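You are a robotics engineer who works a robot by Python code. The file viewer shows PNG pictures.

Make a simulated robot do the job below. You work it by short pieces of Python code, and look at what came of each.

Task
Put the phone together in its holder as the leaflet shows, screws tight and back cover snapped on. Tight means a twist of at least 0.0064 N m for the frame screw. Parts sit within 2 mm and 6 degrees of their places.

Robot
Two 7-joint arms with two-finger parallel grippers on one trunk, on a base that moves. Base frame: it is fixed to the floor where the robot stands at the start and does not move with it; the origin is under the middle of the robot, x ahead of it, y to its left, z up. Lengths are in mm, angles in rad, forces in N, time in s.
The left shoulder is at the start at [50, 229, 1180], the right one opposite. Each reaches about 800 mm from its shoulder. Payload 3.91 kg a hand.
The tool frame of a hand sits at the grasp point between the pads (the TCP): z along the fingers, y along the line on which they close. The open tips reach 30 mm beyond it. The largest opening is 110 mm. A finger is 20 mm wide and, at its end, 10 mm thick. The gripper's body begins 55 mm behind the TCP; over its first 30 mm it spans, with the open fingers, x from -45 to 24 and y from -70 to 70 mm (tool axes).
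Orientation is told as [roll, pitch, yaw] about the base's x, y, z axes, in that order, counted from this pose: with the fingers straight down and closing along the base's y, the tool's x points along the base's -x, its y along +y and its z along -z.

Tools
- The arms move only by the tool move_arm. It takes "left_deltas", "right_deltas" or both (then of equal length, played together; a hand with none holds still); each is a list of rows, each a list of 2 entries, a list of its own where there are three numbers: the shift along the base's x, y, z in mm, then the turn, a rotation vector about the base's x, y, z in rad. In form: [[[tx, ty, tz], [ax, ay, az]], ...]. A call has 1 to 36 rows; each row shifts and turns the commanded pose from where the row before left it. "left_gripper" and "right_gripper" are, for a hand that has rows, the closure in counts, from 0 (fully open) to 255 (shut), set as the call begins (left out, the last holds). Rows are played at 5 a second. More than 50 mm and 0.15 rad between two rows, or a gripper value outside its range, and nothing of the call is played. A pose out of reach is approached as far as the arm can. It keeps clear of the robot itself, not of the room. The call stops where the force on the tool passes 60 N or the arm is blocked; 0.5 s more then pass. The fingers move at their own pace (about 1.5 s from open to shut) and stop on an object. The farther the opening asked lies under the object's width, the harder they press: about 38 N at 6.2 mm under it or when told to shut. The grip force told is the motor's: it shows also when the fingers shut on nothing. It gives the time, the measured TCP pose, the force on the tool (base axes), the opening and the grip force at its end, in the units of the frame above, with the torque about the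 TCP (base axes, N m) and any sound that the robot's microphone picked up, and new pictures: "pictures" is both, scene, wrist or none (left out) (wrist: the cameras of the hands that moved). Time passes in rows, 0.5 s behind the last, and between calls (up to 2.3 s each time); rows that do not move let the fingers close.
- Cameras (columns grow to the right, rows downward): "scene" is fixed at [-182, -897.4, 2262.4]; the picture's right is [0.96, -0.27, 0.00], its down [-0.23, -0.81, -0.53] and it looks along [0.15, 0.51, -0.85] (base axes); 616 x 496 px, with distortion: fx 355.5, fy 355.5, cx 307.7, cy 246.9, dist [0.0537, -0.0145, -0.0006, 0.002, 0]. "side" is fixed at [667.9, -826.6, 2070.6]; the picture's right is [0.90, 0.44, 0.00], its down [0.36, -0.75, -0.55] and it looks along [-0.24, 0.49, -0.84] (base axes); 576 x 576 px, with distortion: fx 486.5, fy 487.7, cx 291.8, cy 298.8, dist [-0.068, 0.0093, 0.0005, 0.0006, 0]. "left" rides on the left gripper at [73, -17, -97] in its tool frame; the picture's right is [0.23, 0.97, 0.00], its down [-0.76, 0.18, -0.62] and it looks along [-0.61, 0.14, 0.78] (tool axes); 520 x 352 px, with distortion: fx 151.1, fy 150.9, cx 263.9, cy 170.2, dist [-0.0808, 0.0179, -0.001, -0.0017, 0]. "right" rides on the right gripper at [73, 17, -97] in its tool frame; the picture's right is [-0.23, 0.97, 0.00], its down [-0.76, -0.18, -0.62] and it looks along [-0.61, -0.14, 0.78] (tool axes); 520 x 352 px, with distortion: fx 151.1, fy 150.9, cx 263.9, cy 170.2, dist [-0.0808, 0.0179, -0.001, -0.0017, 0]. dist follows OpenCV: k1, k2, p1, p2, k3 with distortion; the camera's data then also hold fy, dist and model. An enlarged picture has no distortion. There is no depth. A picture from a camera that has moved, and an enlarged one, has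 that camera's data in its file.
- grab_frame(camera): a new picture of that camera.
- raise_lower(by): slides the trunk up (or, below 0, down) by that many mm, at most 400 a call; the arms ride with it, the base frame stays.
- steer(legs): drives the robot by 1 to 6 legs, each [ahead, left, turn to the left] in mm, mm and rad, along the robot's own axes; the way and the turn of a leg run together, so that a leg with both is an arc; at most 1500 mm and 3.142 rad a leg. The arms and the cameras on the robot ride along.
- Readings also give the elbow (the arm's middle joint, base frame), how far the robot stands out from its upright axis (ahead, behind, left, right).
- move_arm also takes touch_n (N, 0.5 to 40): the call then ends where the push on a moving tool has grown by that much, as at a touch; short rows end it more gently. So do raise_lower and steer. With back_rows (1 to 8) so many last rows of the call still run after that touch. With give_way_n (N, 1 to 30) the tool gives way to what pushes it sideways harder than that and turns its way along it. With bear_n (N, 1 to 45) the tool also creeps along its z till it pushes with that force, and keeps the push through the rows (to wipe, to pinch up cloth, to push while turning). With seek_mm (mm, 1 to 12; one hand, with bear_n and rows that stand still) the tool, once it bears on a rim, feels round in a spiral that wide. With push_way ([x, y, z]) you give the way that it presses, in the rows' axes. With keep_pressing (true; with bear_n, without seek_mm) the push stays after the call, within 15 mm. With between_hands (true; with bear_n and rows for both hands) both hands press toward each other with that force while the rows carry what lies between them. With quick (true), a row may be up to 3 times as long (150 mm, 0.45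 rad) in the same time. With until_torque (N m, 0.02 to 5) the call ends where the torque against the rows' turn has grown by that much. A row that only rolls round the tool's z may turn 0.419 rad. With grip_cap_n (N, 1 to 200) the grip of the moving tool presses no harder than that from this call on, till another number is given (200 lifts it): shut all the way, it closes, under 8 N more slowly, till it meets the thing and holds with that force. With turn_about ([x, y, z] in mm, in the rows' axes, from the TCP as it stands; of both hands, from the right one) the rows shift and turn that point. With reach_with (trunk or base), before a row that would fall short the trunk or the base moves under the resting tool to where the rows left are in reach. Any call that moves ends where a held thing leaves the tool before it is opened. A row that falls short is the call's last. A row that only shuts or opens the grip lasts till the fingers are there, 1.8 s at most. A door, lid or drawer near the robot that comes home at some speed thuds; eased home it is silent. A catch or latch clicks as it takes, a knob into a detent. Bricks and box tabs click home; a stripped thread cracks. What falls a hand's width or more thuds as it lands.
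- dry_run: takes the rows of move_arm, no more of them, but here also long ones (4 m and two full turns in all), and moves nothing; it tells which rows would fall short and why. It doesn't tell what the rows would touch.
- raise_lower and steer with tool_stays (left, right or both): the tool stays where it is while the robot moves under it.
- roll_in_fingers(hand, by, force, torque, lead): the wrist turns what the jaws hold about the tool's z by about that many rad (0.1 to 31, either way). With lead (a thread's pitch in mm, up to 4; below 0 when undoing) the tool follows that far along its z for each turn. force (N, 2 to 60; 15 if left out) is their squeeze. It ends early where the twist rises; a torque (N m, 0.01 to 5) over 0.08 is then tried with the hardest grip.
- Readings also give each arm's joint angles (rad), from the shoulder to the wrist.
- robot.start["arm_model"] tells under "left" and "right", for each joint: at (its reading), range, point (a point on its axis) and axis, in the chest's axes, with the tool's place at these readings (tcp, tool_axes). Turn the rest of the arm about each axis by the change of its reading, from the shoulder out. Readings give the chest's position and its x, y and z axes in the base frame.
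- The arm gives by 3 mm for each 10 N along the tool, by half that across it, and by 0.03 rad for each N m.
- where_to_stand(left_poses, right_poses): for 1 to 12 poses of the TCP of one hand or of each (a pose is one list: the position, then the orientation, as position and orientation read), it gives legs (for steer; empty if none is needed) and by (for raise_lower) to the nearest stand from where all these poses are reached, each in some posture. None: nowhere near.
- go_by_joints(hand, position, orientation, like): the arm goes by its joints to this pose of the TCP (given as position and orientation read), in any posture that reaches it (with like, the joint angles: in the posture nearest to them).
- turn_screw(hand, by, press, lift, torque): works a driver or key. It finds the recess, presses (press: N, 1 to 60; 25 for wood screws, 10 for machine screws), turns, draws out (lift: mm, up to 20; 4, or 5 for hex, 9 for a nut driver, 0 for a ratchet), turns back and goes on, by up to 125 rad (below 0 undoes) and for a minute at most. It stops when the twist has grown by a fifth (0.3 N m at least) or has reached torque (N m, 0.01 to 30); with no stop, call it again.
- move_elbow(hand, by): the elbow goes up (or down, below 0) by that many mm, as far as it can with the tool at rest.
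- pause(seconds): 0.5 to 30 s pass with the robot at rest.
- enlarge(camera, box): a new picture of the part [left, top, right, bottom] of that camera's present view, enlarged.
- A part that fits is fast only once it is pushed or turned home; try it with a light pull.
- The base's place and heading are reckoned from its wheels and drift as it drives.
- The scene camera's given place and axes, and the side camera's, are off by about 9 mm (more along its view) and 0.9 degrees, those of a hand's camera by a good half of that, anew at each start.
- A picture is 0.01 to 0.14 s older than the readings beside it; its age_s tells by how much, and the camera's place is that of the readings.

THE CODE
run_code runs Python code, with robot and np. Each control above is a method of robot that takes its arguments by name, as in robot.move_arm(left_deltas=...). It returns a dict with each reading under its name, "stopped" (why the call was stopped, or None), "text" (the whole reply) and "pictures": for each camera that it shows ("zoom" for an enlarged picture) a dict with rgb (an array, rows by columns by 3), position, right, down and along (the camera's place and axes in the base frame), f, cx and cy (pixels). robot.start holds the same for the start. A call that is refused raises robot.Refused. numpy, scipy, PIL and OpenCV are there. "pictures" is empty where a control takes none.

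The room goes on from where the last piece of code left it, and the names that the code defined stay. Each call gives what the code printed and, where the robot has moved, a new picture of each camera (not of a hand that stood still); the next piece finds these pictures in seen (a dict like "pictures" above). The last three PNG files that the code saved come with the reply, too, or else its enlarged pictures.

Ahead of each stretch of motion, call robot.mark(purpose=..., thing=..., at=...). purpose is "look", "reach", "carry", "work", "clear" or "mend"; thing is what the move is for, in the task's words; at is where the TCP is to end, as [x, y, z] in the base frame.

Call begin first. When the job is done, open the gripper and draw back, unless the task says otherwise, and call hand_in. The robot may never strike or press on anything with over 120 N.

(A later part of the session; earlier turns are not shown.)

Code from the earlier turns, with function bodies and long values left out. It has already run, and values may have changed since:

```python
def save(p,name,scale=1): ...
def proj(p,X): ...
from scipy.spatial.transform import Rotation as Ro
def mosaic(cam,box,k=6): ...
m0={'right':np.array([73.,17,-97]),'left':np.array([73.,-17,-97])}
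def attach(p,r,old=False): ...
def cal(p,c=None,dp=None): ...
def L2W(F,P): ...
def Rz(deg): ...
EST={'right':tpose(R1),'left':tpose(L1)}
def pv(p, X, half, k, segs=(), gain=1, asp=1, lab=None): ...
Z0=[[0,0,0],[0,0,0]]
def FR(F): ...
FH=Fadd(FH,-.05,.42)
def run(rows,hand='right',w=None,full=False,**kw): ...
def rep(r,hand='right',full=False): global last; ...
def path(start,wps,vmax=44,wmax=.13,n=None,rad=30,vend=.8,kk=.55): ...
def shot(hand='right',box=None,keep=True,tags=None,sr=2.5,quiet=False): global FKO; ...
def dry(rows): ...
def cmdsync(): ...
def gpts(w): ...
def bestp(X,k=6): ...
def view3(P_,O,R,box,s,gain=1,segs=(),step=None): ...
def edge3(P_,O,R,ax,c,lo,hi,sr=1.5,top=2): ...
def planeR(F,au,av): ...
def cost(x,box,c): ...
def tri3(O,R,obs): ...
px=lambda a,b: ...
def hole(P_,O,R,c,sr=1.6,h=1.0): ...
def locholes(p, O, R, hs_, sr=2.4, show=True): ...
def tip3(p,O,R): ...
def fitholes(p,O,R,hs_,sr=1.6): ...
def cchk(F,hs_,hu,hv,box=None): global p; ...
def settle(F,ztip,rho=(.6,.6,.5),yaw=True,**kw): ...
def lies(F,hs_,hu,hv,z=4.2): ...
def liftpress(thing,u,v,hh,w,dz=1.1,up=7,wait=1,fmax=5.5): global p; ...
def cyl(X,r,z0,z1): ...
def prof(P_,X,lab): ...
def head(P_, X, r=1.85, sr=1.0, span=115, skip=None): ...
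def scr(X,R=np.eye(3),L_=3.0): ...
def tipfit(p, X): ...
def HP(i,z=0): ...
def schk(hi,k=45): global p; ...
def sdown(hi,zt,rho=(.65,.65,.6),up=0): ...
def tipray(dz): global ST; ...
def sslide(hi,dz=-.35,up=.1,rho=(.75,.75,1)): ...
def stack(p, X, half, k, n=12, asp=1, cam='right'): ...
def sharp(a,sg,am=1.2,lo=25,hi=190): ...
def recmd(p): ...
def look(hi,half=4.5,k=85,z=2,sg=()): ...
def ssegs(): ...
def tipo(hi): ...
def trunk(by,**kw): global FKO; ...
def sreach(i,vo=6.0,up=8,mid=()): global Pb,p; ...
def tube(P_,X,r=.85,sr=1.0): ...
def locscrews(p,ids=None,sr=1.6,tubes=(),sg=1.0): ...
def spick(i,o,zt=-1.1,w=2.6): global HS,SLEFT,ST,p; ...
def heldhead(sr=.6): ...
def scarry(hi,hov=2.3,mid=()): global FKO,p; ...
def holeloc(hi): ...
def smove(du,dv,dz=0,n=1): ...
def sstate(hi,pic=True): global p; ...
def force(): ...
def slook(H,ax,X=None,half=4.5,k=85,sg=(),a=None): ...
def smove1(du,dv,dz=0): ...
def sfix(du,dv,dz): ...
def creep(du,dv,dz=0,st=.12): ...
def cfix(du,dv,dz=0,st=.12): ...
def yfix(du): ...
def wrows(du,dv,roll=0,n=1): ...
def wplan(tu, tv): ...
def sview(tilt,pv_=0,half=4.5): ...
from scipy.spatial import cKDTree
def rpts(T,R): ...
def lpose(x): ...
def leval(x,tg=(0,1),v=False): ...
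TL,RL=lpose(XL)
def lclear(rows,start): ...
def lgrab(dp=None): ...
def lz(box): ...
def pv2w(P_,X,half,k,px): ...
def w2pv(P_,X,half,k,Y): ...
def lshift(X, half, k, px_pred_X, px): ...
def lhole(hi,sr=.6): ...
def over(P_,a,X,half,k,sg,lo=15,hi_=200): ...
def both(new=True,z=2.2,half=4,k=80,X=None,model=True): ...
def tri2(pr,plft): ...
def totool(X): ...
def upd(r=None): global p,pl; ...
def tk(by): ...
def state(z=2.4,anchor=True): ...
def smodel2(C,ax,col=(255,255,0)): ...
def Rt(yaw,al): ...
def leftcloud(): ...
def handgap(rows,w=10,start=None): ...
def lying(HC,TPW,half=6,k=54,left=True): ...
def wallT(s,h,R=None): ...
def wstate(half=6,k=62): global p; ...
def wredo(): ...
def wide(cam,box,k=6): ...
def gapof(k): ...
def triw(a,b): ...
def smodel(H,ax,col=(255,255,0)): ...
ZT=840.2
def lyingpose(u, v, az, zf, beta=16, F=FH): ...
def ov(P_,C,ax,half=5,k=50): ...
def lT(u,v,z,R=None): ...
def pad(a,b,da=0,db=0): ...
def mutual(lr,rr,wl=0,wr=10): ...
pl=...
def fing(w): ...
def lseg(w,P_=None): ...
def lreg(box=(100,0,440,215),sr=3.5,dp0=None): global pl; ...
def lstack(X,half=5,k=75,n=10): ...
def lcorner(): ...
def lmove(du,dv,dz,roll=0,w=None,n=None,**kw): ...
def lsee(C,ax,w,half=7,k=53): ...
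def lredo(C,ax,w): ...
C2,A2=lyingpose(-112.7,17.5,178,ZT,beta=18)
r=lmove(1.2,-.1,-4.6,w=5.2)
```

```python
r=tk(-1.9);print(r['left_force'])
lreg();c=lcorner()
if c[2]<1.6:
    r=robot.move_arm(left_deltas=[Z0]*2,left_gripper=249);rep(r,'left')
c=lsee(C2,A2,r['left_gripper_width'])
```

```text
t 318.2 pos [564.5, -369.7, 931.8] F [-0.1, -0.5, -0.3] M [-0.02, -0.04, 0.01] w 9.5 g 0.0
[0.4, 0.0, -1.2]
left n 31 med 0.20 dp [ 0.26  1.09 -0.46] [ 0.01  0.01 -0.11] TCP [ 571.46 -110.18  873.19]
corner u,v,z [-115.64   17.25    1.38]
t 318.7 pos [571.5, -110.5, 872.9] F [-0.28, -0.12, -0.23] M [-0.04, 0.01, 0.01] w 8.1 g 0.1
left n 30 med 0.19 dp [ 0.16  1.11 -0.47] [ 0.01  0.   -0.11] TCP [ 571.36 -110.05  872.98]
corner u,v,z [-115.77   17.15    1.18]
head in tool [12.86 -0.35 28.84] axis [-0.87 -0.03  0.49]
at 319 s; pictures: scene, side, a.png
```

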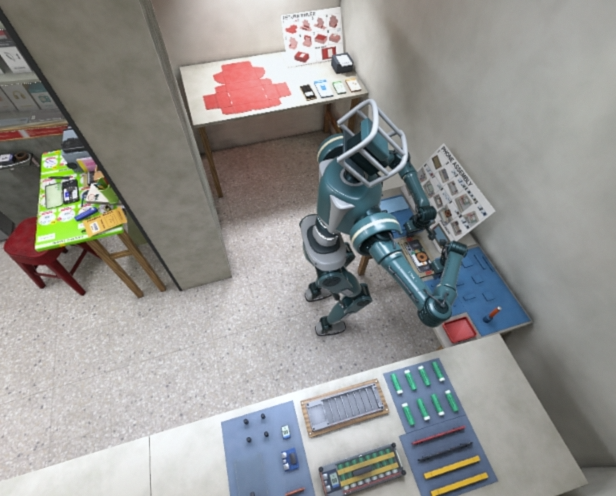

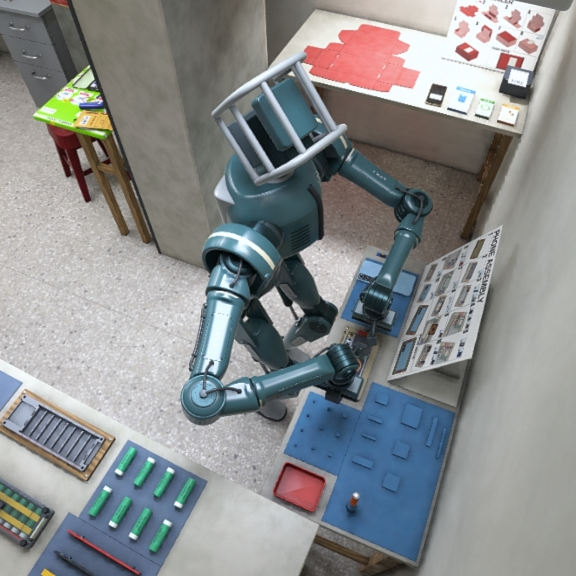

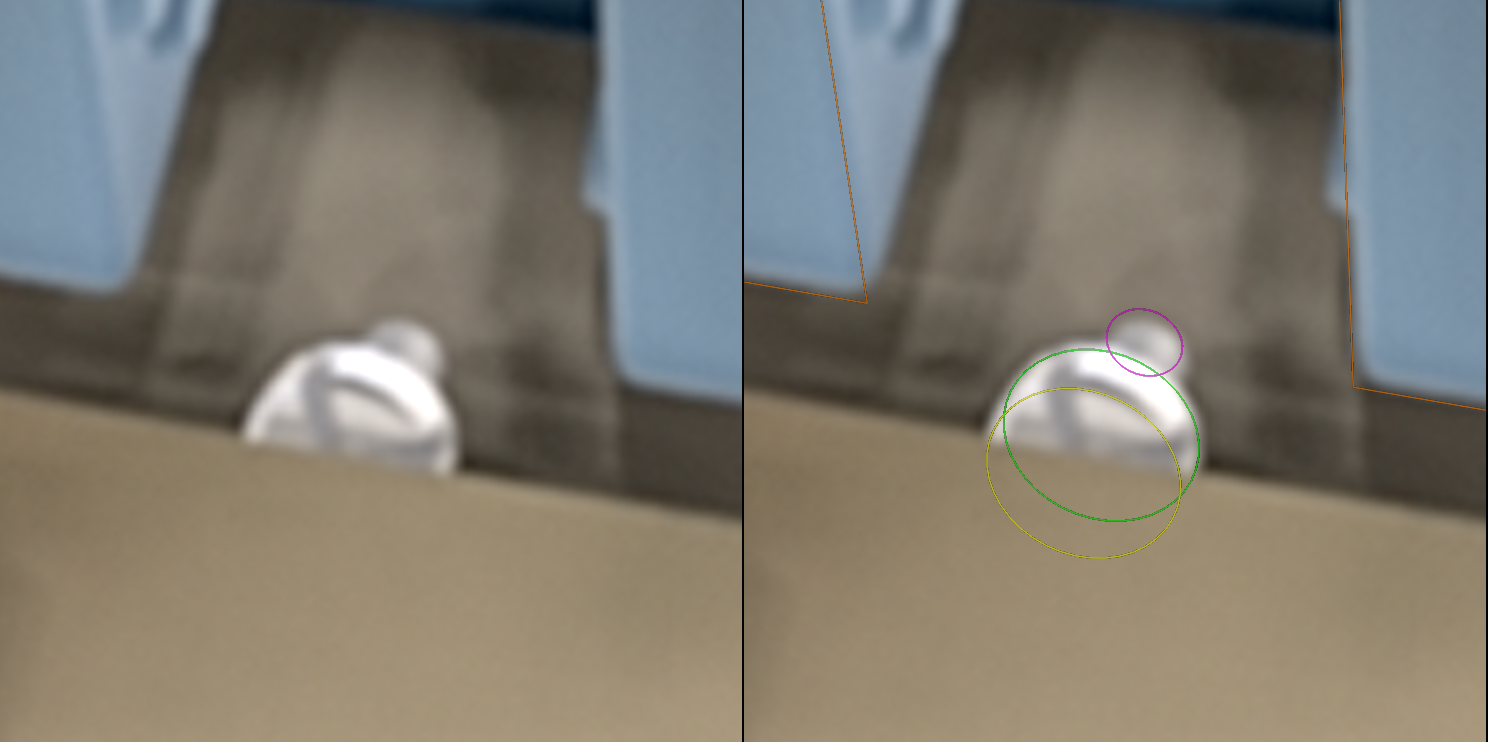

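```python
r=robot.pause(seconds=.6);rep(r,'left')
c=lsee(C2,A2,r['left_gripper_width'])
```

```text
t 319.3 pos [571.5, -110.5, 872.9] F [0.12, -0.05, 0.02] M [0.01, -0.01, 0.0] w 8.3 g 0.1
left n 30 med 0.19 dp [ 0.15  1.08 -0.47] [ 0.01  0.   -0.11] TCP [ 571.35 -110.03  872.99]
corner u,v,z [-115.8    17.14    1.18]
head in tool [12.88 -0.36 28.84] axis [-0.87 -0.03  0.49]
at 319 s; pictures: scene, side, a.png
```

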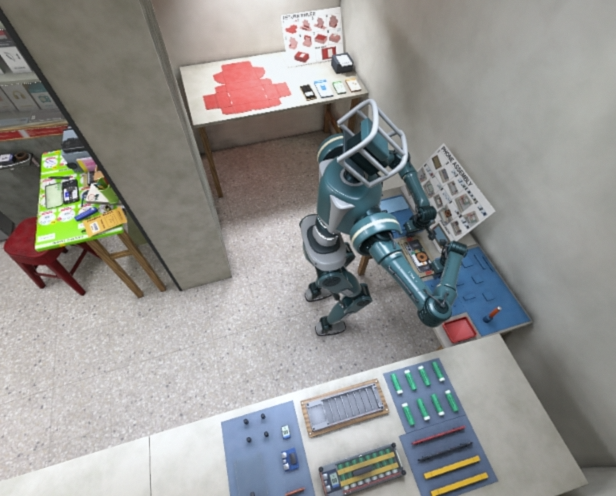

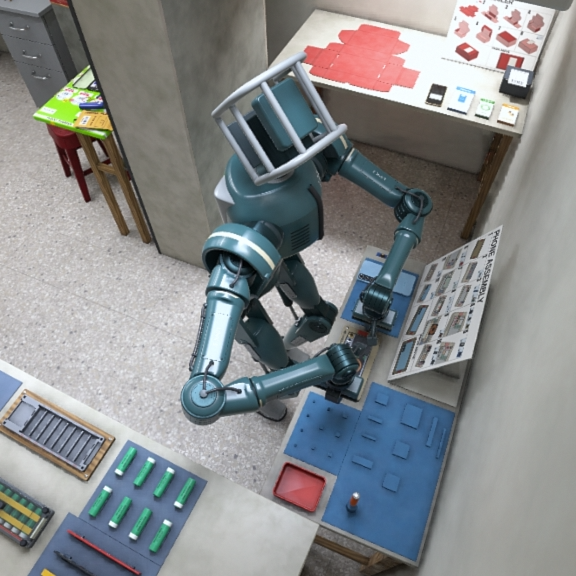

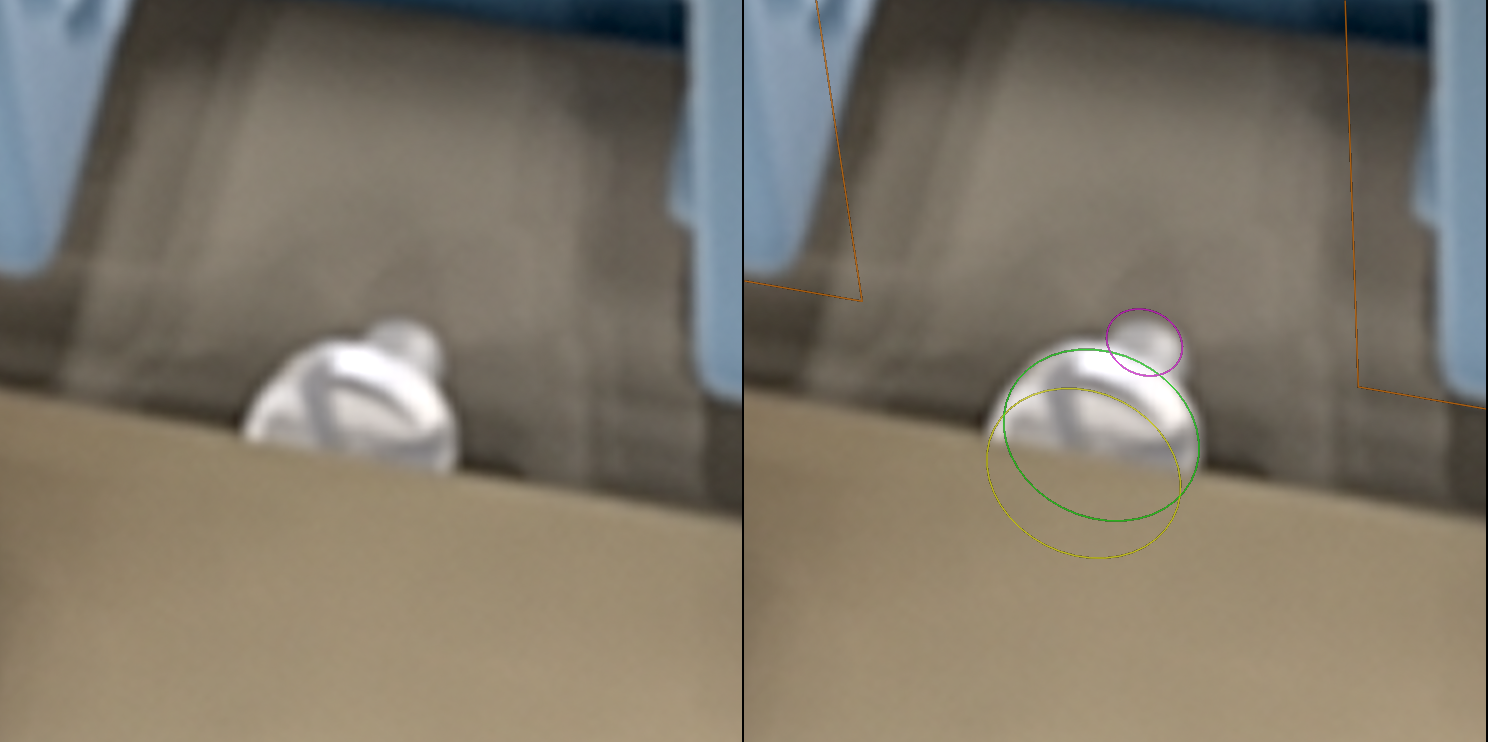

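```python
r=robot.move_arm(left_deltas=[Z0]*4);rep(r,'left')
c=lsee(C2,A2,r['left_gripper_width'])
```

```text
t 320.2 pos [571.5, -110.5, 872.9] F [-0.18, 0.06, -0.09] M [-0.02, 0.01, -0.03] w 1.9 g 0.0
left n 30 med 0.20 dp [ 0.15  1.08 -0.46] [ 0.01  0.01 -0.11] TCP [ 571.35 -110.03  873.  ]
corner u,v,z [-115.8    17.14    1.19]
head in tool [12.88 -0.36 28.85] axis [-0.87 -0.03  0.49]
at 320 s; pictures: scene, left, side, a.png
```

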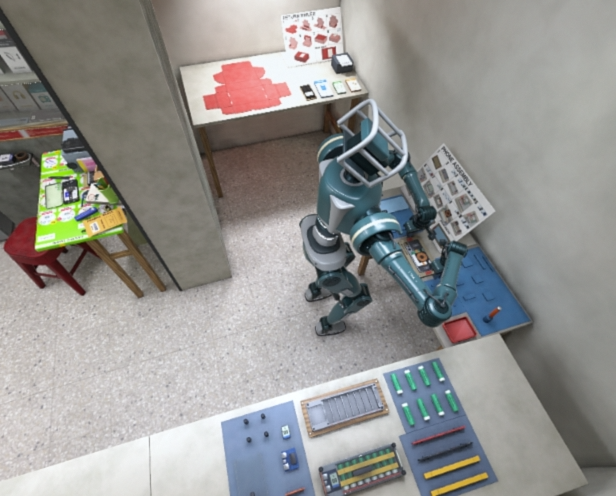

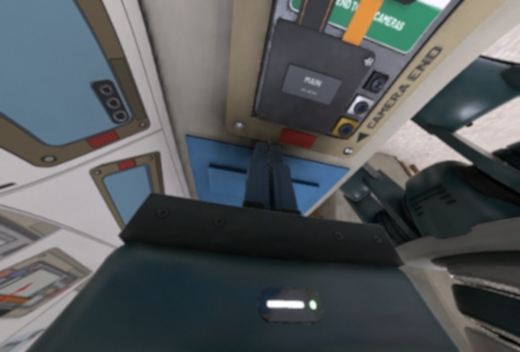

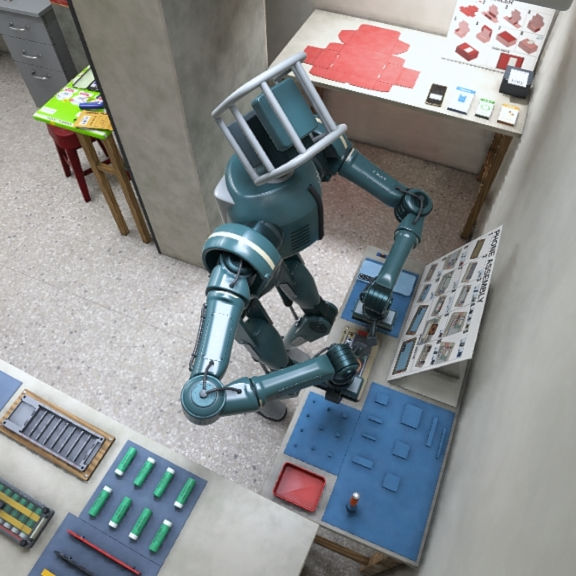

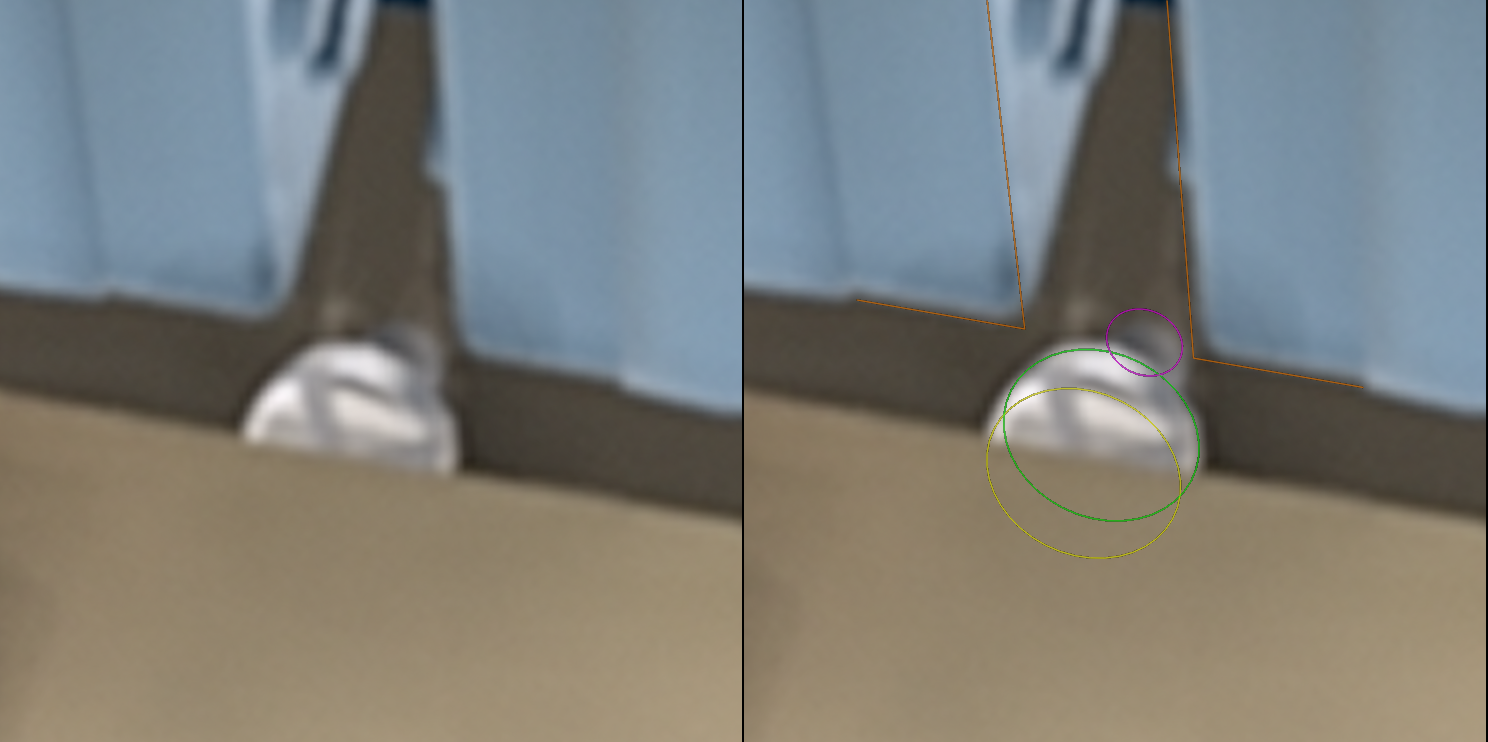

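```python
r=lmove(2.8,.3,0,n=2)
Cq,Aq=lyingpose(-112.1,17.5,180,ZT,beta=0)
c=lsee(Cq,Aq,r['left_gripper_width'])
```

```text
t 321.0 pos [571.5, -113.6, 873.6] F [0.5, 0.8, -0.5] M [-0.01, 0.0, 0.02] w 1.9 g 0.0
left n 30 med 0.16 dp [-0.34  1.01 -0.56] [ 0.03 -0.06 -0.11] TCP [ 571.09 -112.72  873.08]
corner u,v,z [-113.13   16.76    1.28]
head in tool [10.89 -0.74 29.45] axis [-0.98 -0.    0.19]
at 321 s; pictures: scene, side, a.png
```

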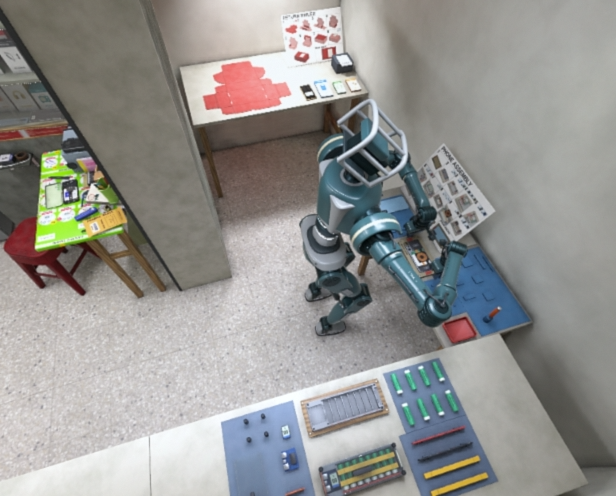

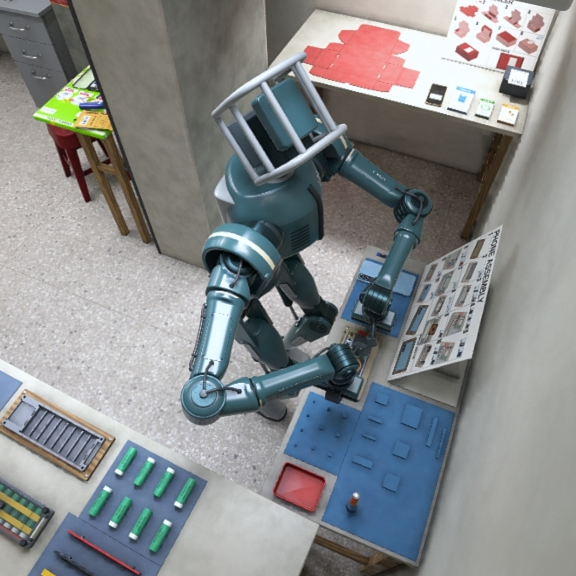

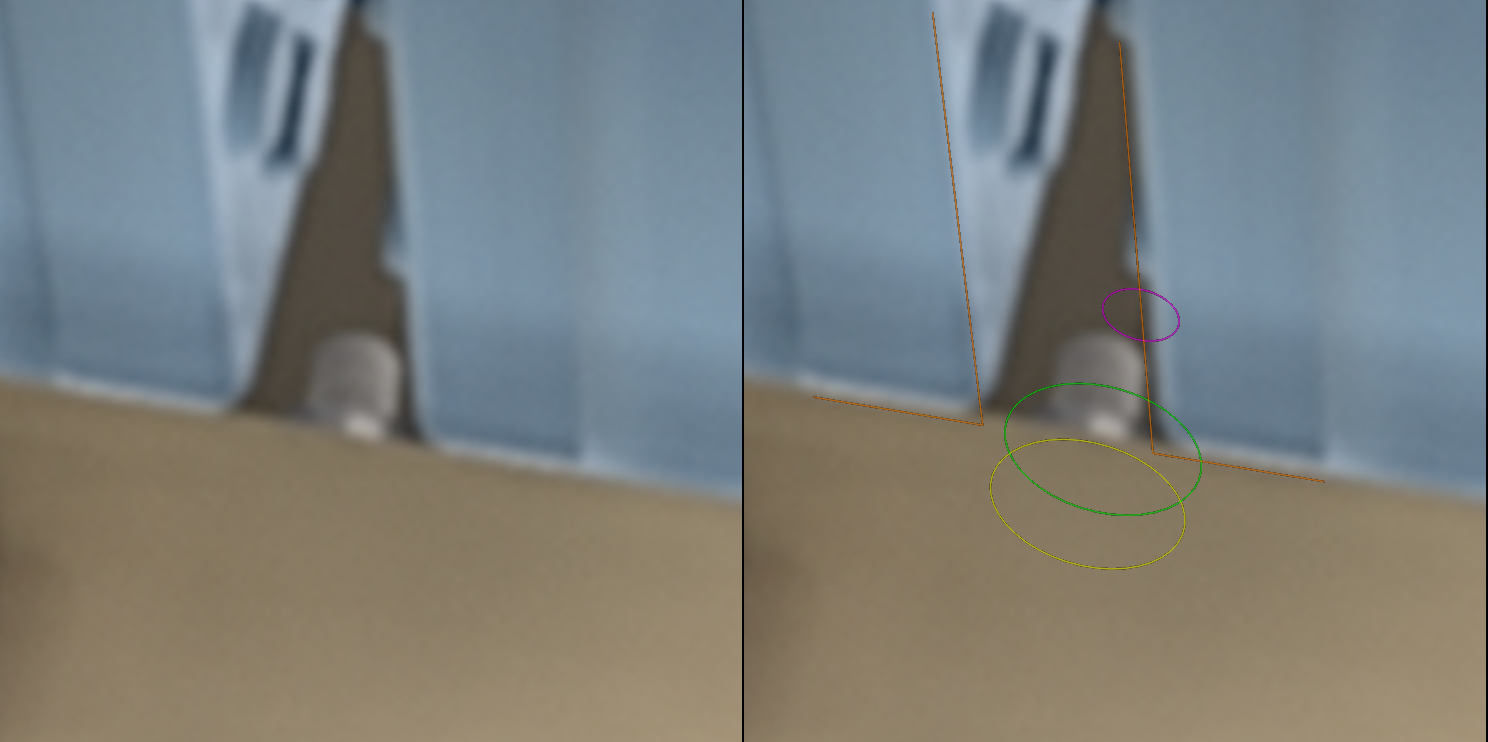

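```python
r=lmove(1.0,.3,-.45,n=1)
Cq,Aq=lyingpose(-110.7,17.0,180,ZT,beta=-11);Cq[2]=ZT+2.0
c=lsee(Cq,Aq,r['left_gripper_width'])
```

```text
t 321.8 pos [571.8, -113.7, 873.1] F [0.9, -0.8, 1.0] M [0.0, 0.03, 0.02] w 1.9 g 0.0
left n 30 med 0.16 dp [-0.18  0.84 -0.77] [ 0.02 -0.01 -0.11] TCP [ 571.98 -113.03  872.08]
corner u,v,z [-112.77   17.64    0.27]
head in tool [11.7   0.64 28.16] axis [-1. -0.  0.]
at 323 s; pictures: scene, side, a.png
```

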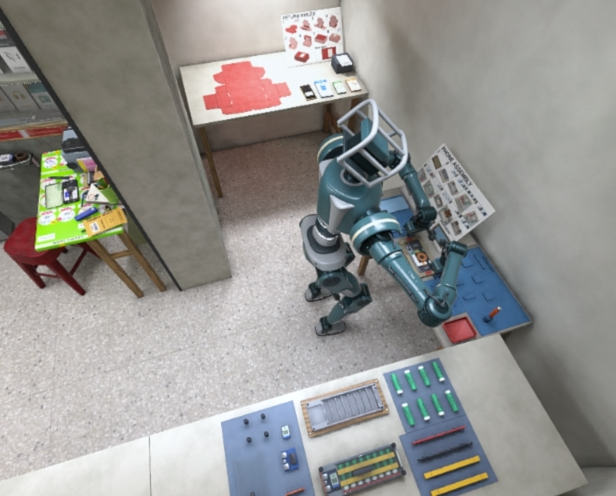

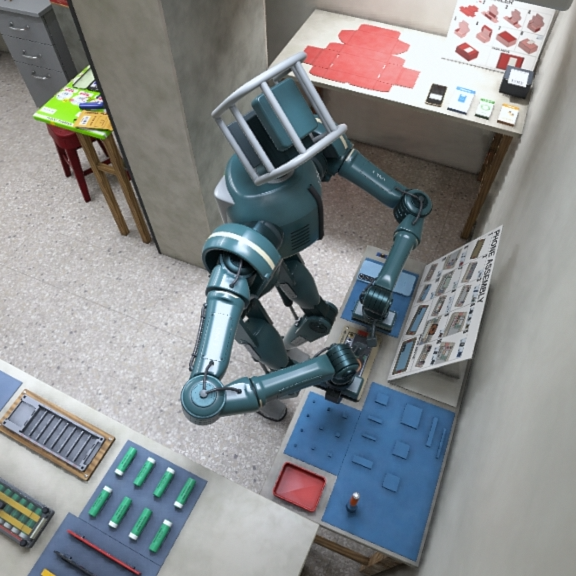

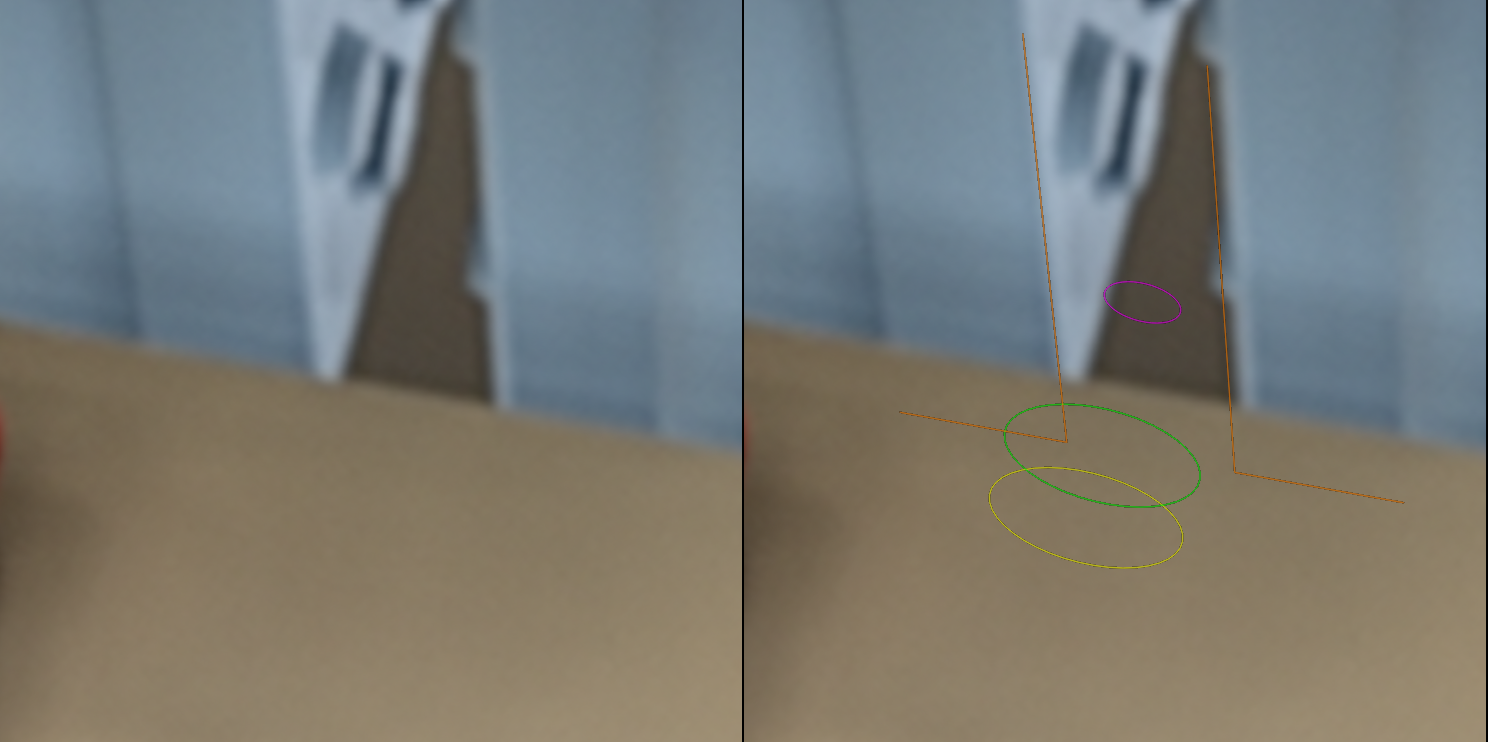

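```python
q=attach(mosaic('left',[170,90,370,220],6),last);q['dp']=pl['dp']
X=L2W(FH,[-113,17,ZT+2])[0]
a=pv(q,X,60,10,(),1.5,.5)
save(a,'a.png')
z=robot.enlarge(camera='side',box=[335,305,405,365])['pictures']['zoom'];save(z['rgb'],'b.png')
p=shot();save(pv(p,X,60,8,(),1.3,.6),'c.png')
```

```text
R238 n 6 med 0.39 TCP [ 564.07 -369.55  932.7 ] -fk [-0.1   0.47 -0.18] vs aim [-0.93  0.45  0.6 ] e [-0.18  1.7  -0.1 ]
at 323 s; pictures: a.png, b.png, c.png
```

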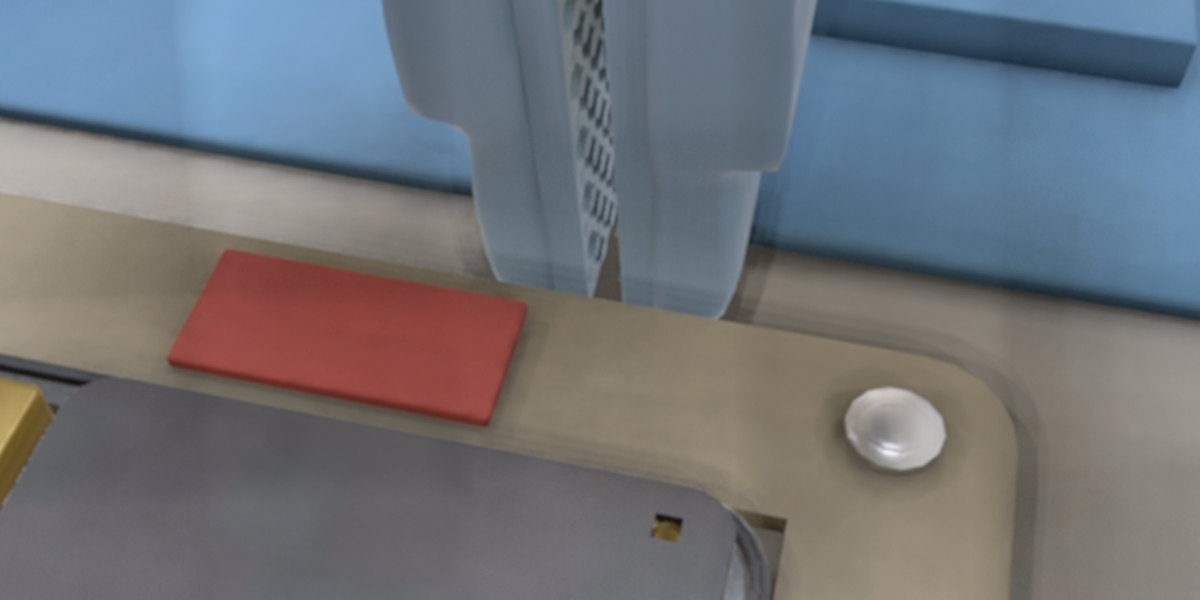

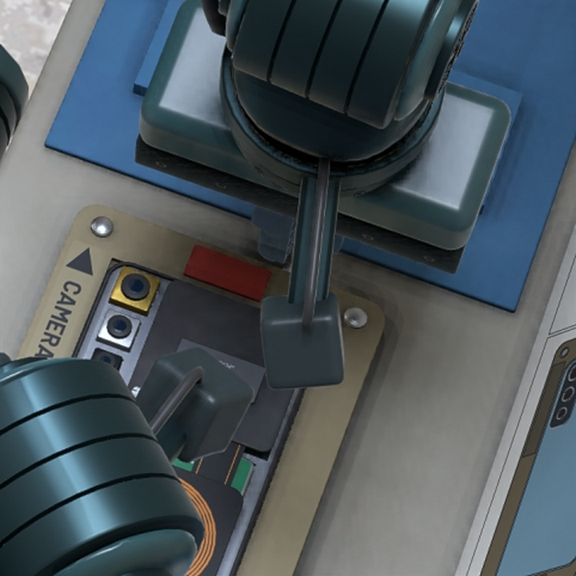

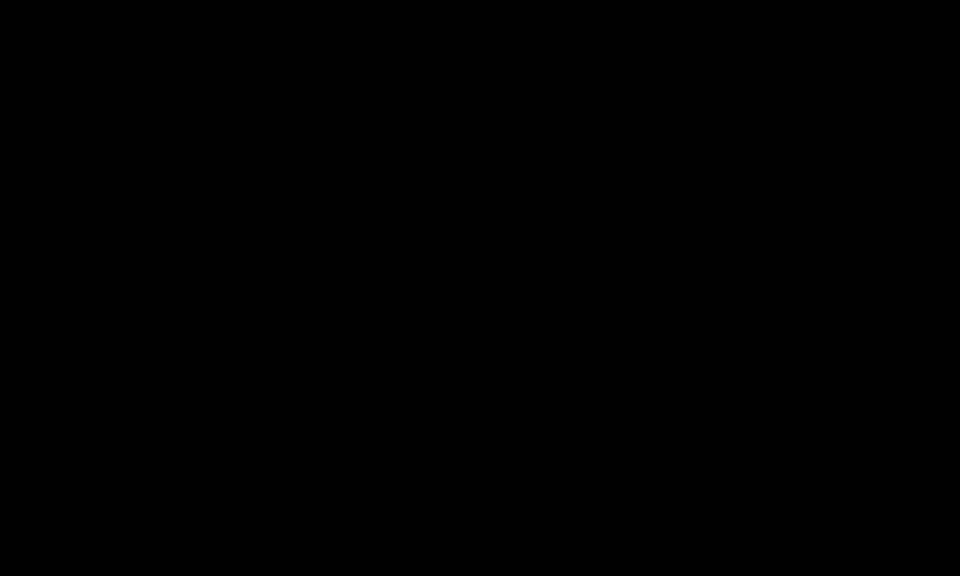

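```python
print(TL,RL)
print({k:(np.shape(v) if hasattr(v,'shape') else v) for k,v in cal(p).items() if k not in('rgb',)})
```

```text
(hand='right', box=None, keep=True, tags=None, sr=2.5, quiet=False)
[ 412.93 -171.74  807.45] [[-0.55 -0.83  0.  ]
 [-0.72  0.47 -0.51]
 [ 0.42 -0.28 -0.86]]
{'f': 906.5999999999999, 'cx': 1461.9488805970147, 'cy': 1123.328492791612, 'cam': 'right', 'position': (3,), 'right': (3,), 'down': (3,), 'along': (3,)}
at 323 s; pictures: none, as the robot has not moved
```

```python
recmd(p);cmdsync()
gR=robot.grab_frame(camera='right')['pictures']['right'];gR=dict(gR,cam='right')
Xs=L2W(FH,[-109,17.5,ZT+2])[0];trL=cKDTree(leftcloud());G=gpts(9.5)[::3];Fm=FR(FH)
def viewq(T,R,g=gR): return cal(dict(g,Tp=T,TR=R,dp=np.zeros(6)))
res=[]
for eps in (15,20,25,30,35):
  for D in (130,150,170,190):
    cpos=Xs+Fm@[6,-D*np.cos(np.radians(eps)),D*np.sin(np.radians(eps))]
    for yaw in (-87,-70,-55,-40):
      for lx in (0,15,30,45):
        for ly in (-20,0,20):
          R=Ro.from_rotvec(np.radians([ly,-lx,0])).as_matrix()@Rz(yaw);T=cpos-R@m0['right'];q=viewq(T,R)
          d=Xs-q['position'];z=d@q['along'];xn,yn=d@q['right']/z,d@q['down']/z
          if z<0 or abs(xn)>1.55 or yn<-1.0 or yn>(-.3 if abs(xn)<.5 else -.05): continue
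          P=T+G@R.T;Q=(P-[FH[0],FH[1],0])@Fm
          tb=np.hypot(np.maximum(-88.5-Q[:,1],0),np.maximum(P[:,2]-842.2,0)).min()
          hb=np.linalg.norm(np.maximum(np.c_[np.abs(Q[:,0])-103,np.abs(Q[:,1])-58.5,P[:,2]-865],0),axis=1).min()
          hg=min(trL.query(P,distance_upper_bound=99)[0].min(),99)
          if min(tb,hb)<10 or hg<18: continue
          c_=z/D;res.append((D*c_**1.5/151/6,eps,D,yaw,lx,ly,round(xn,2),round(yn,2),round(tb),round(hb),round(hg),T.round(),(T-200*R[:,2]).round()))
for eps in (15,20,25,30,35):
    for x in sorted([x for x in res if x[1]==eps],key=lambda x:x[0]+.0006*(x[4]+abs(x[5])))[:5]: print('%.3f'%x[0],*x[1:])
```

```text
0.091 15 190 -87 30 20 1.24 -0.73 12 42 94 [ 432. -172.  782.] [ 334. -237.  944.]
0.097 20 190 -70 15 20 1.34 -0.29 13 26 74 [ 431. -173.  796.] [ 380. -240.  978.]
0.072 25 170 -87 15 20 1.47 -0.71 12 26 66 [ 434. -170.  798.] [ 383. -238.  979.]
0.086 25 190 -70 15 0 1.39 -0.63 12 42 64 [ 434. -209.  831.] [ 383. -209. 1024.]
0.079 25 190 -87 15 20 1.48 -0.72 27 44 79 [ 416. -171.  806.] [ 365. -238.  988.]
0.124 25 190 -40 45 -20 0.68 -0.76 41 18 27 [ 492. -215.  909.] [ 353. -154. 1039.]
0.094 30 190 -55 0 0 1.42 -0.13 10 31 35 [ 436. -204.  840.] [ 436. -204. 1040.]
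0.086 30 190 -70 0 20 1.54 -0.2 28 25 59 [ 417. -171.  821.] [ 417. -240. 1009.]
0.096 30 190 -87 15 20 1.22 -0.65 23 39 67 [ 423. -170.  821.] [ 373. -238. 1002.]
0.118 30 190 -40 45 -20 0.62 -0.87 55 32 22 [ 500. -215.  923.] [ 361. -154. 1054.]
0.090 35 190 -55 15 -20 1.25 -0.75 20 17 31 [ 466. -231.  894.] [ 415. -163. 1075.]
0.102 35 190 -70 0 20 1.29 -0.22 20 28 49 [ 426. -171.  835.] [ 426. -239. 1023.]
0.100 35 190 -55 30 -20 0.86 -0.97 38 16 28 [ 483. -229.  909.] [ 385. -163. 1071.]
0.112 35 190 -87 15 20 1.01 -0.59 14 40 54 [ 432. -170.  835.] [ 382. -238. 1016.]
0.112 35 190 -40 45 -20 0.55 -1.0 69 46 18 [ 508. -215.  937.] [ 370. -153. 1068.]
at 323 s; pictures: none, as the robot has not moved
```

```python
def vpose(eps,D,yaw,lx,ly,Xs,du=6):
    cpos=Xs+Fm@[du,-D*np.cos(np.radians(eps)),D*np.sin(np.radians(eps))];R=Ro.from_rotvec(np.radians([ly,-lx,0])).as_matrix()@Rz(yaw);return cpos-R@m0['right'],R
def tclear(rows,hand='right',w=9.5):
    T,R=EST[hand];G=(gpts(w)*([1,1,1] if hand=='right' else [1,-1,1]))[::3];o=[]
    for d,a in rows:
        T=T+d;R=Ro.from_rotvec(a).as_matrix()@R;P=T+G@R.T;Q=(P-[FH[0],FH[1],0])@Fm
        o.append((np.hypot(np.maximum(-88.5-Q[:,1],0),np.maximum(P[:,2]-842.2,0)).min(),np.linalg.norm(np.maximum(np.c_[np.abs(Q[:,0])-103,np.abs(Q[:,1])-58.5,P[:,2]-865],0),axis=1).min()))
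    print('table / holder');print(np.round(np.array(o).T))
TV,RV=vpose(25,192,-76,15,8,Xs);print(TV)
q=viewq(TV,RV);print(proj(q,Xs))
rows=path(EST['right'],[([425,-235,905],RV),(TV,RV)],rad=45)
tclear(rows);handgap(rows);dry(rows)
```

```text
[ 426.26 -195.85  820.57]
[[452.52  82.2 ]]
table / holder
[[59. 57. 52. 45. 41. 35. 26. 21. 20. 20. 20. 20.]
 [42. 35. 29. 24. 32. 48. 52. 51. 46. 42. 40. 40.]]
gap to left arm [49. 39. 26. 35. 61. 75. 73. 69. 69. 70. 70. 70.]
right hand would fall short: row 4, 5, 6 (row 4: joint 4 at its end (1 is at the shoulder); short by 13.0 mm and 0.017 rad; the last pose is in reach with the trunk moved by 50.0 mm; with reach_with the robot looks for a place from which the rows are in reach)
at 323 s; pictures: scene, side
```

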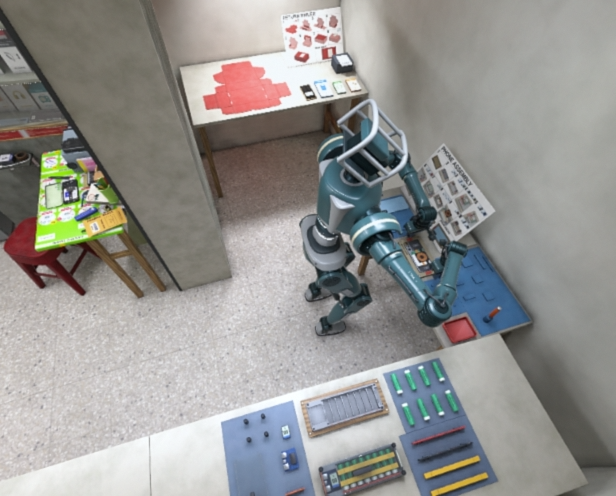

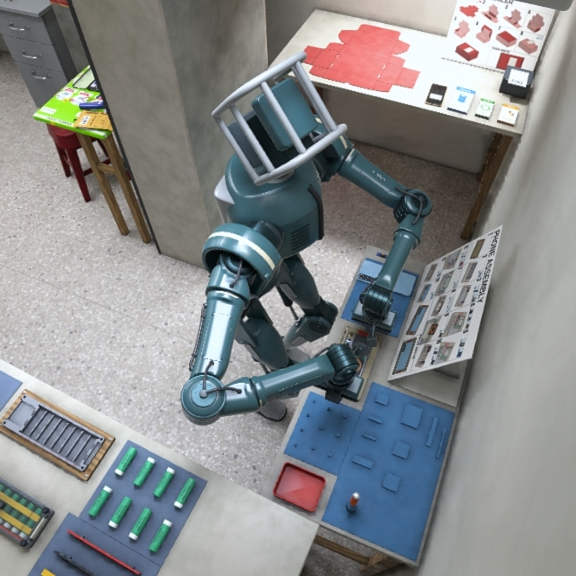

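```python
Ra=Rz(-82)
for wp in ([([470,-300,893],Ra),([430,-212,878],Ra),(TV,RV)],):
    rows=path(EST['right'],wp,rad=45);tclear(rows);handgap(rows);dry(rows)
```

```text
table / holder
[[58. 52. 42. 29. 18. 20. 23. 20. 20. 20. 20. 20. 20.]
 [41. 31. 20.  8. 26. 38. 47. 50. 43. 41. 40. 40. 40.]]
gap to left arm [47. 37. 31. 28. 36. 45. 46. 55. 63. 67. 69. 70. 70.]
right hand would fall short: row 5, 6, 7, 8, 10 (row 5: joint 4 at its end (1 is at the shoulder); short by 12.0 mm and 0.0 rad; the last pose is in reach with the trunk moved by 50.0 mm; with reach_with the robot looks for a place from which the rows are in reach)
at 323 s; pictures: scene, side
```

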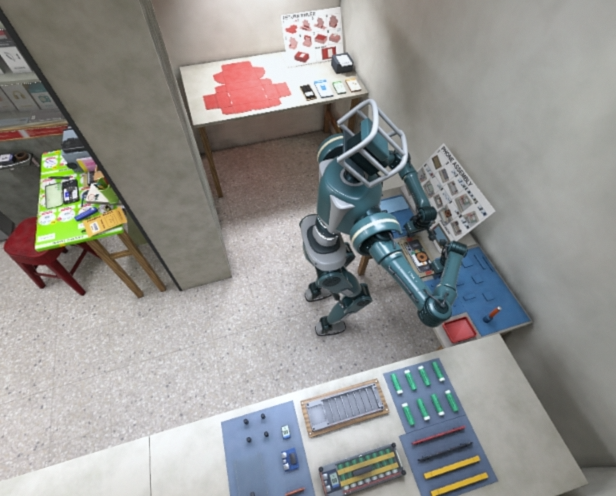

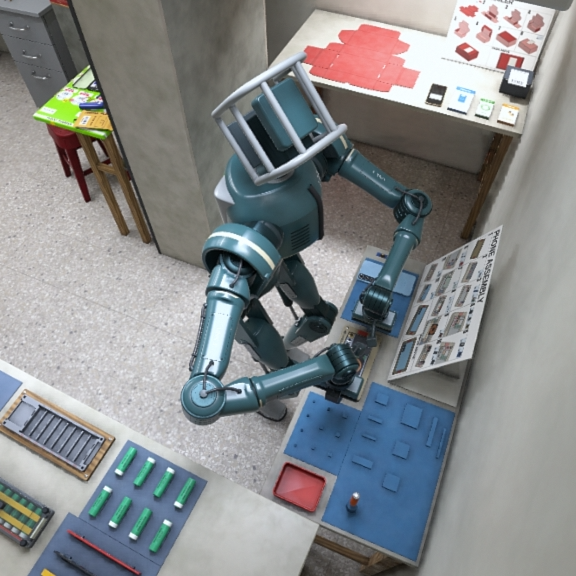

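```python
am=robot.start['arm_model']['right'];print(am.keys() if isinstance(am,dict) else type(am))
for k,v in am.items(): print(k,v)
print(last['chest position'],last['right_joint angles'])
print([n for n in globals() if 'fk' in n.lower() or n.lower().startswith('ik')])
```

```text
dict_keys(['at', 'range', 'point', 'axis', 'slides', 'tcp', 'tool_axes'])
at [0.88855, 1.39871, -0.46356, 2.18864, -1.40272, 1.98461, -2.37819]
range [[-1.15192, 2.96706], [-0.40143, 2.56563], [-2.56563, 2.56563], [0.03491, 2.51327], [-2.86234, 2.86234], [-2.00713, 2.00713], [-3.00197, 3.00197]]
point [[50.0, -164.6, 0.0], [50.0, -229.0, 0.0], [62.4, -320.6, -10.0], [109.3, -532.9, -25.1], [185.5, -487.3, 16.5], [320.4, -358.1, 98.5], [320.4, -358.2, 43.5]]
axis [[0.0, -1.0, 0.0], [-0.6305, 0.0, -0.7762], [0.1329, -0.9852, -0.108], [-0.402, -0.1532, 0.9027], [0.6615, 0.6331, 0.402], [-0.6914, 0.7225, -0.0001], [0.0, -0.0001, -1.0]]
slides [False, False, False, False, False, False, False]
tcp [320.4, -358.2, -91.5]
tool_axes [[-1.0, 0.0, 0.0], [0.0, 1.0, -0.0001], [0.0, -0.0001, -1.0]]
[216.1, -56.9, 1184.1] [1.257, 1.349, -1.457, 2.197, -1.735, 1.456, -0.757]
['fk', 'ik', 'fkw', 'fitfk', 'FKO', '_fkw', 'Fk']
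at 323 s; pictures: none, as the robot has not moved
```

```python
P_=np.array(am['point']);SH=np.array(last['chest position'])+np.array(last['chest axes']).T@P_[1]
a_,b_=np.linalg.norm(P_[3]-P_[1]),np.linalg.norm(P_[5]-P_[3]);print(SH,a_,b_,np.linalg.norm(P_[5]-P_[1]))
def wd(rows,start=None):
    T,R=start or EST['right'];o=[]
    for d,a in rows: T=T+d;R=Ro.from_rotvec(a).as_matrix()@R;o.append(np.linalg.norm(T-190*R[:,2]-SH))
    print('wrist distance',np.round(o))
wd(rows)
wd(path(EST['right'],[([425,-235,905],RV),(TV,RV)],rad=45))
for x in sorted([x for x in res if x[1]<=30],key=lambda x:x[0]):
    T,R=vpose(*x[1:6],Xs);print('%.3f'%x[0],*x[1:12],round(np.linalg.norm(T-190*R[:,2]-SH)))
```

```text
[ 268.18 -285.44 1184.1 ] 310.6472436703728 300.6579618104266 315.4127771666836
wrist distance [308. 294. 271. 241. 220. 212. 213. 211. 216. 219. 220. 221. 221.]
wrist distance [306. 288. 257. 215. 179. 159. 175. 200. 212. 218. 221. 221.]
0.072 25 170 -87 15 20 1.47 -0.71 12 26 66 [ 434. -170.  798.] 249
0.079 25 190 -87 15 20 1.48 -0.72 27 44 79 [ 416. -171.  806.] 234
0.086 30 190 -70 0 20 1.54 -0.2 28 25 59 [ 417. -171.  821.] 243
0.086 25 190 -70 15 0 1.39 -0.63 12 42 64 [ 434. -209.  831.] 220
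0.091 15 190 -87 30 20 1.24 -0.73 12 42 94 [ 432. -172.  782.] 263
0.094 30 190 -55 0 0 1.42 -0.13 10 31 35 [ 436. -204.  840.] 242
0.096 30 190 -87 15 20 1.22 -0.65 23 39 67 [ 423. -170.  821.] 225
0.097 20 190 -70 15 20 1.34 -0.29 13 26 74 [ 431. -173.  796.] 249
0.118 30 190 -40 45 -20 0.62 -0.87 55 32 22 [ 500. -215.  923.] 213
0.124 25 190 -40 45 -20 0.68 -0.76 41 18 27 [ 492. -215.  909.] 219
at 323 s; pictures: none, as the robot has not moved
```

```python
TV,RV=vpose(25,176,-87,15,20,Xs);print(TV,proj(viewq(TV,RV),Xs))
Rl=lambda yaw,lx,ly:Ro.from_rotvec(np.radians([ly,-lx,0])).as_matrix()@Rz(yaw)
wp=[([475,-295,900],Rl(-87,-14,6)),([428,-225,862],Rl(-87,-10,14)),([424,-185,815],Rl(-87,6,19)),(TV,RV)]
rows=path(EST['right'],wp,rad=40);tclear(rows);handgap(rows);wd(rows);dry(rows)
```

```text
[ 428.44 -170.25  800.39] [[465.17  72.06]]
table / holder
[[58. 53. 44. 31. 17. 20. 23. 24. 22. 19. 17. 16. 16. 16.]
 [41. 32. 22. 13. 25. 40. 33. 25. 27. 29. 30. 31. 31. 31.]]
gap to left arm [48. 39. 27. 14. 12. 25. 43. 60. 64. 67. 68. 69. 70. 70.]
wrist distance [311. 305. 293. 280. 263. 246. 237. 235. 239. 241. 243. 244. 245. 245.]
every row is in reach
at 323 s; pictures: scene, side
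```

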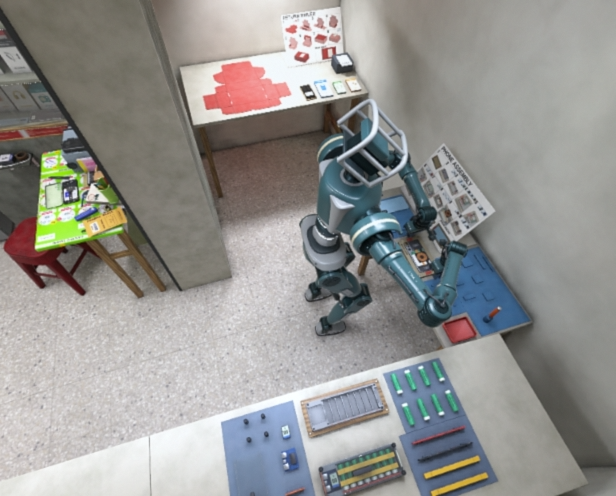

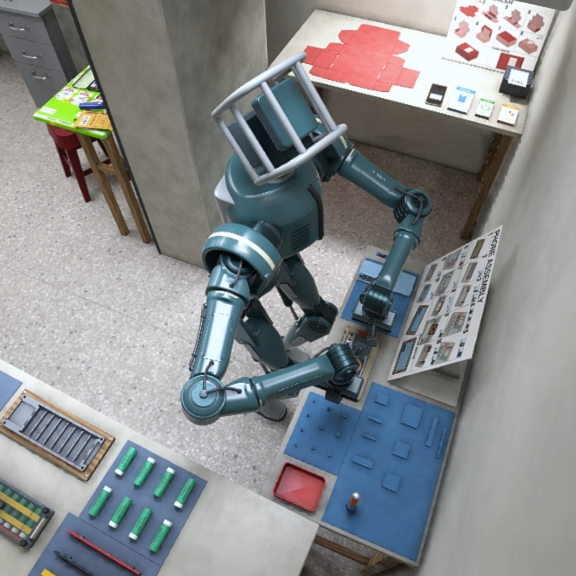

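```python
wp=[([470,-340,903],Rl(-87,-14,6)),([426,-235,862],Rl(-87,-12,14)),([424,-185,815],Rl(-87,6,19)),(TV,RV)]
rows=path(EST['right'],wp,rad=35,vmax=38);tclear(rows);handgap(rows);wd(rows)
t=robot.dry_run(right_deltas=rows)['text'];print(t)
```

```text
table / holder
[[58. 53. 45. 33. 23. 22. 24. 25. 25. 23. 20. 18. 17. 16. 16.]
 [43. 36. 25. 20. 30. 38. 43. 33. 26. 25. 29. 30. 31. 31. 31.]]
gap to left arm [49. 44. 39. 48. 42. 33. 32. 41. 57. 63. 66. 68. 69. 70. 70.]
wrist distance [312. 306. 295. 283. 268. 255. 247. 240. 235. 238. 240. 243. 244. 245. 245.]
every row is in reach
at 323 s; pictures: scene, side
```

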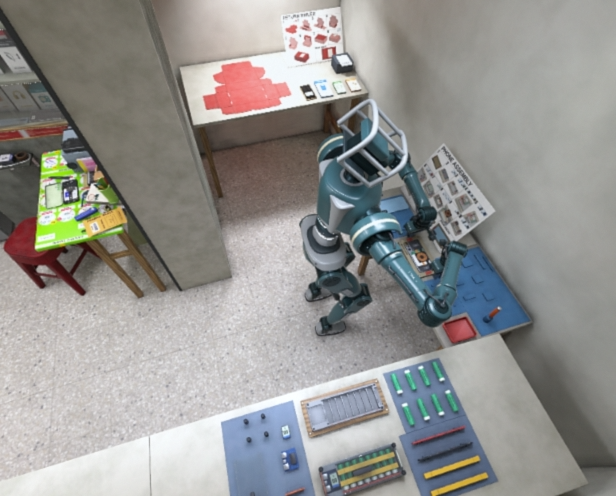

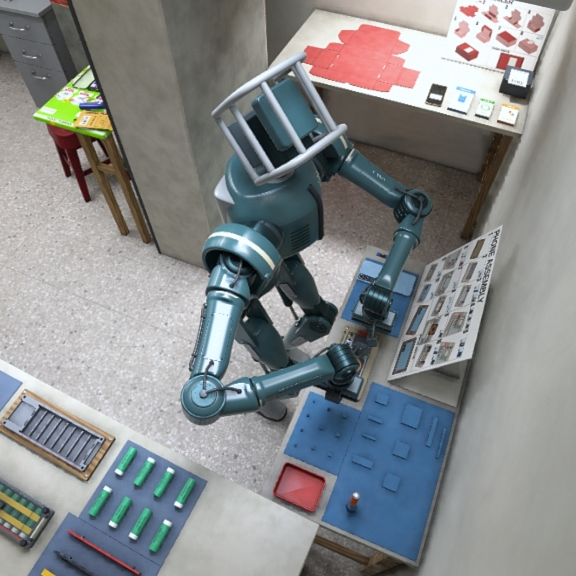

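```python
robot.mark(purpose='look',thing='frame screw',at=TV.tolist())
r=run(rows+[Z0]);print(r['left_position'],r['left_force'])
pr=attach(mosaic('right',[330,0,520,190],6),last)
save(pv(pr,Xs,45,13,(),1.4,.7),'a.png')
```

```text
t 326.5 pos [428.8, -171.8, 799.5] F [0.1, -0.1, -0.2] M [0.02, 0.02, -0.02] w 9.5 g 0.1
[571.4, -113.9, 873.3] [0.3, -0.5, -0.4]
at 327 s; pictures: scene, right, side, a.png
```

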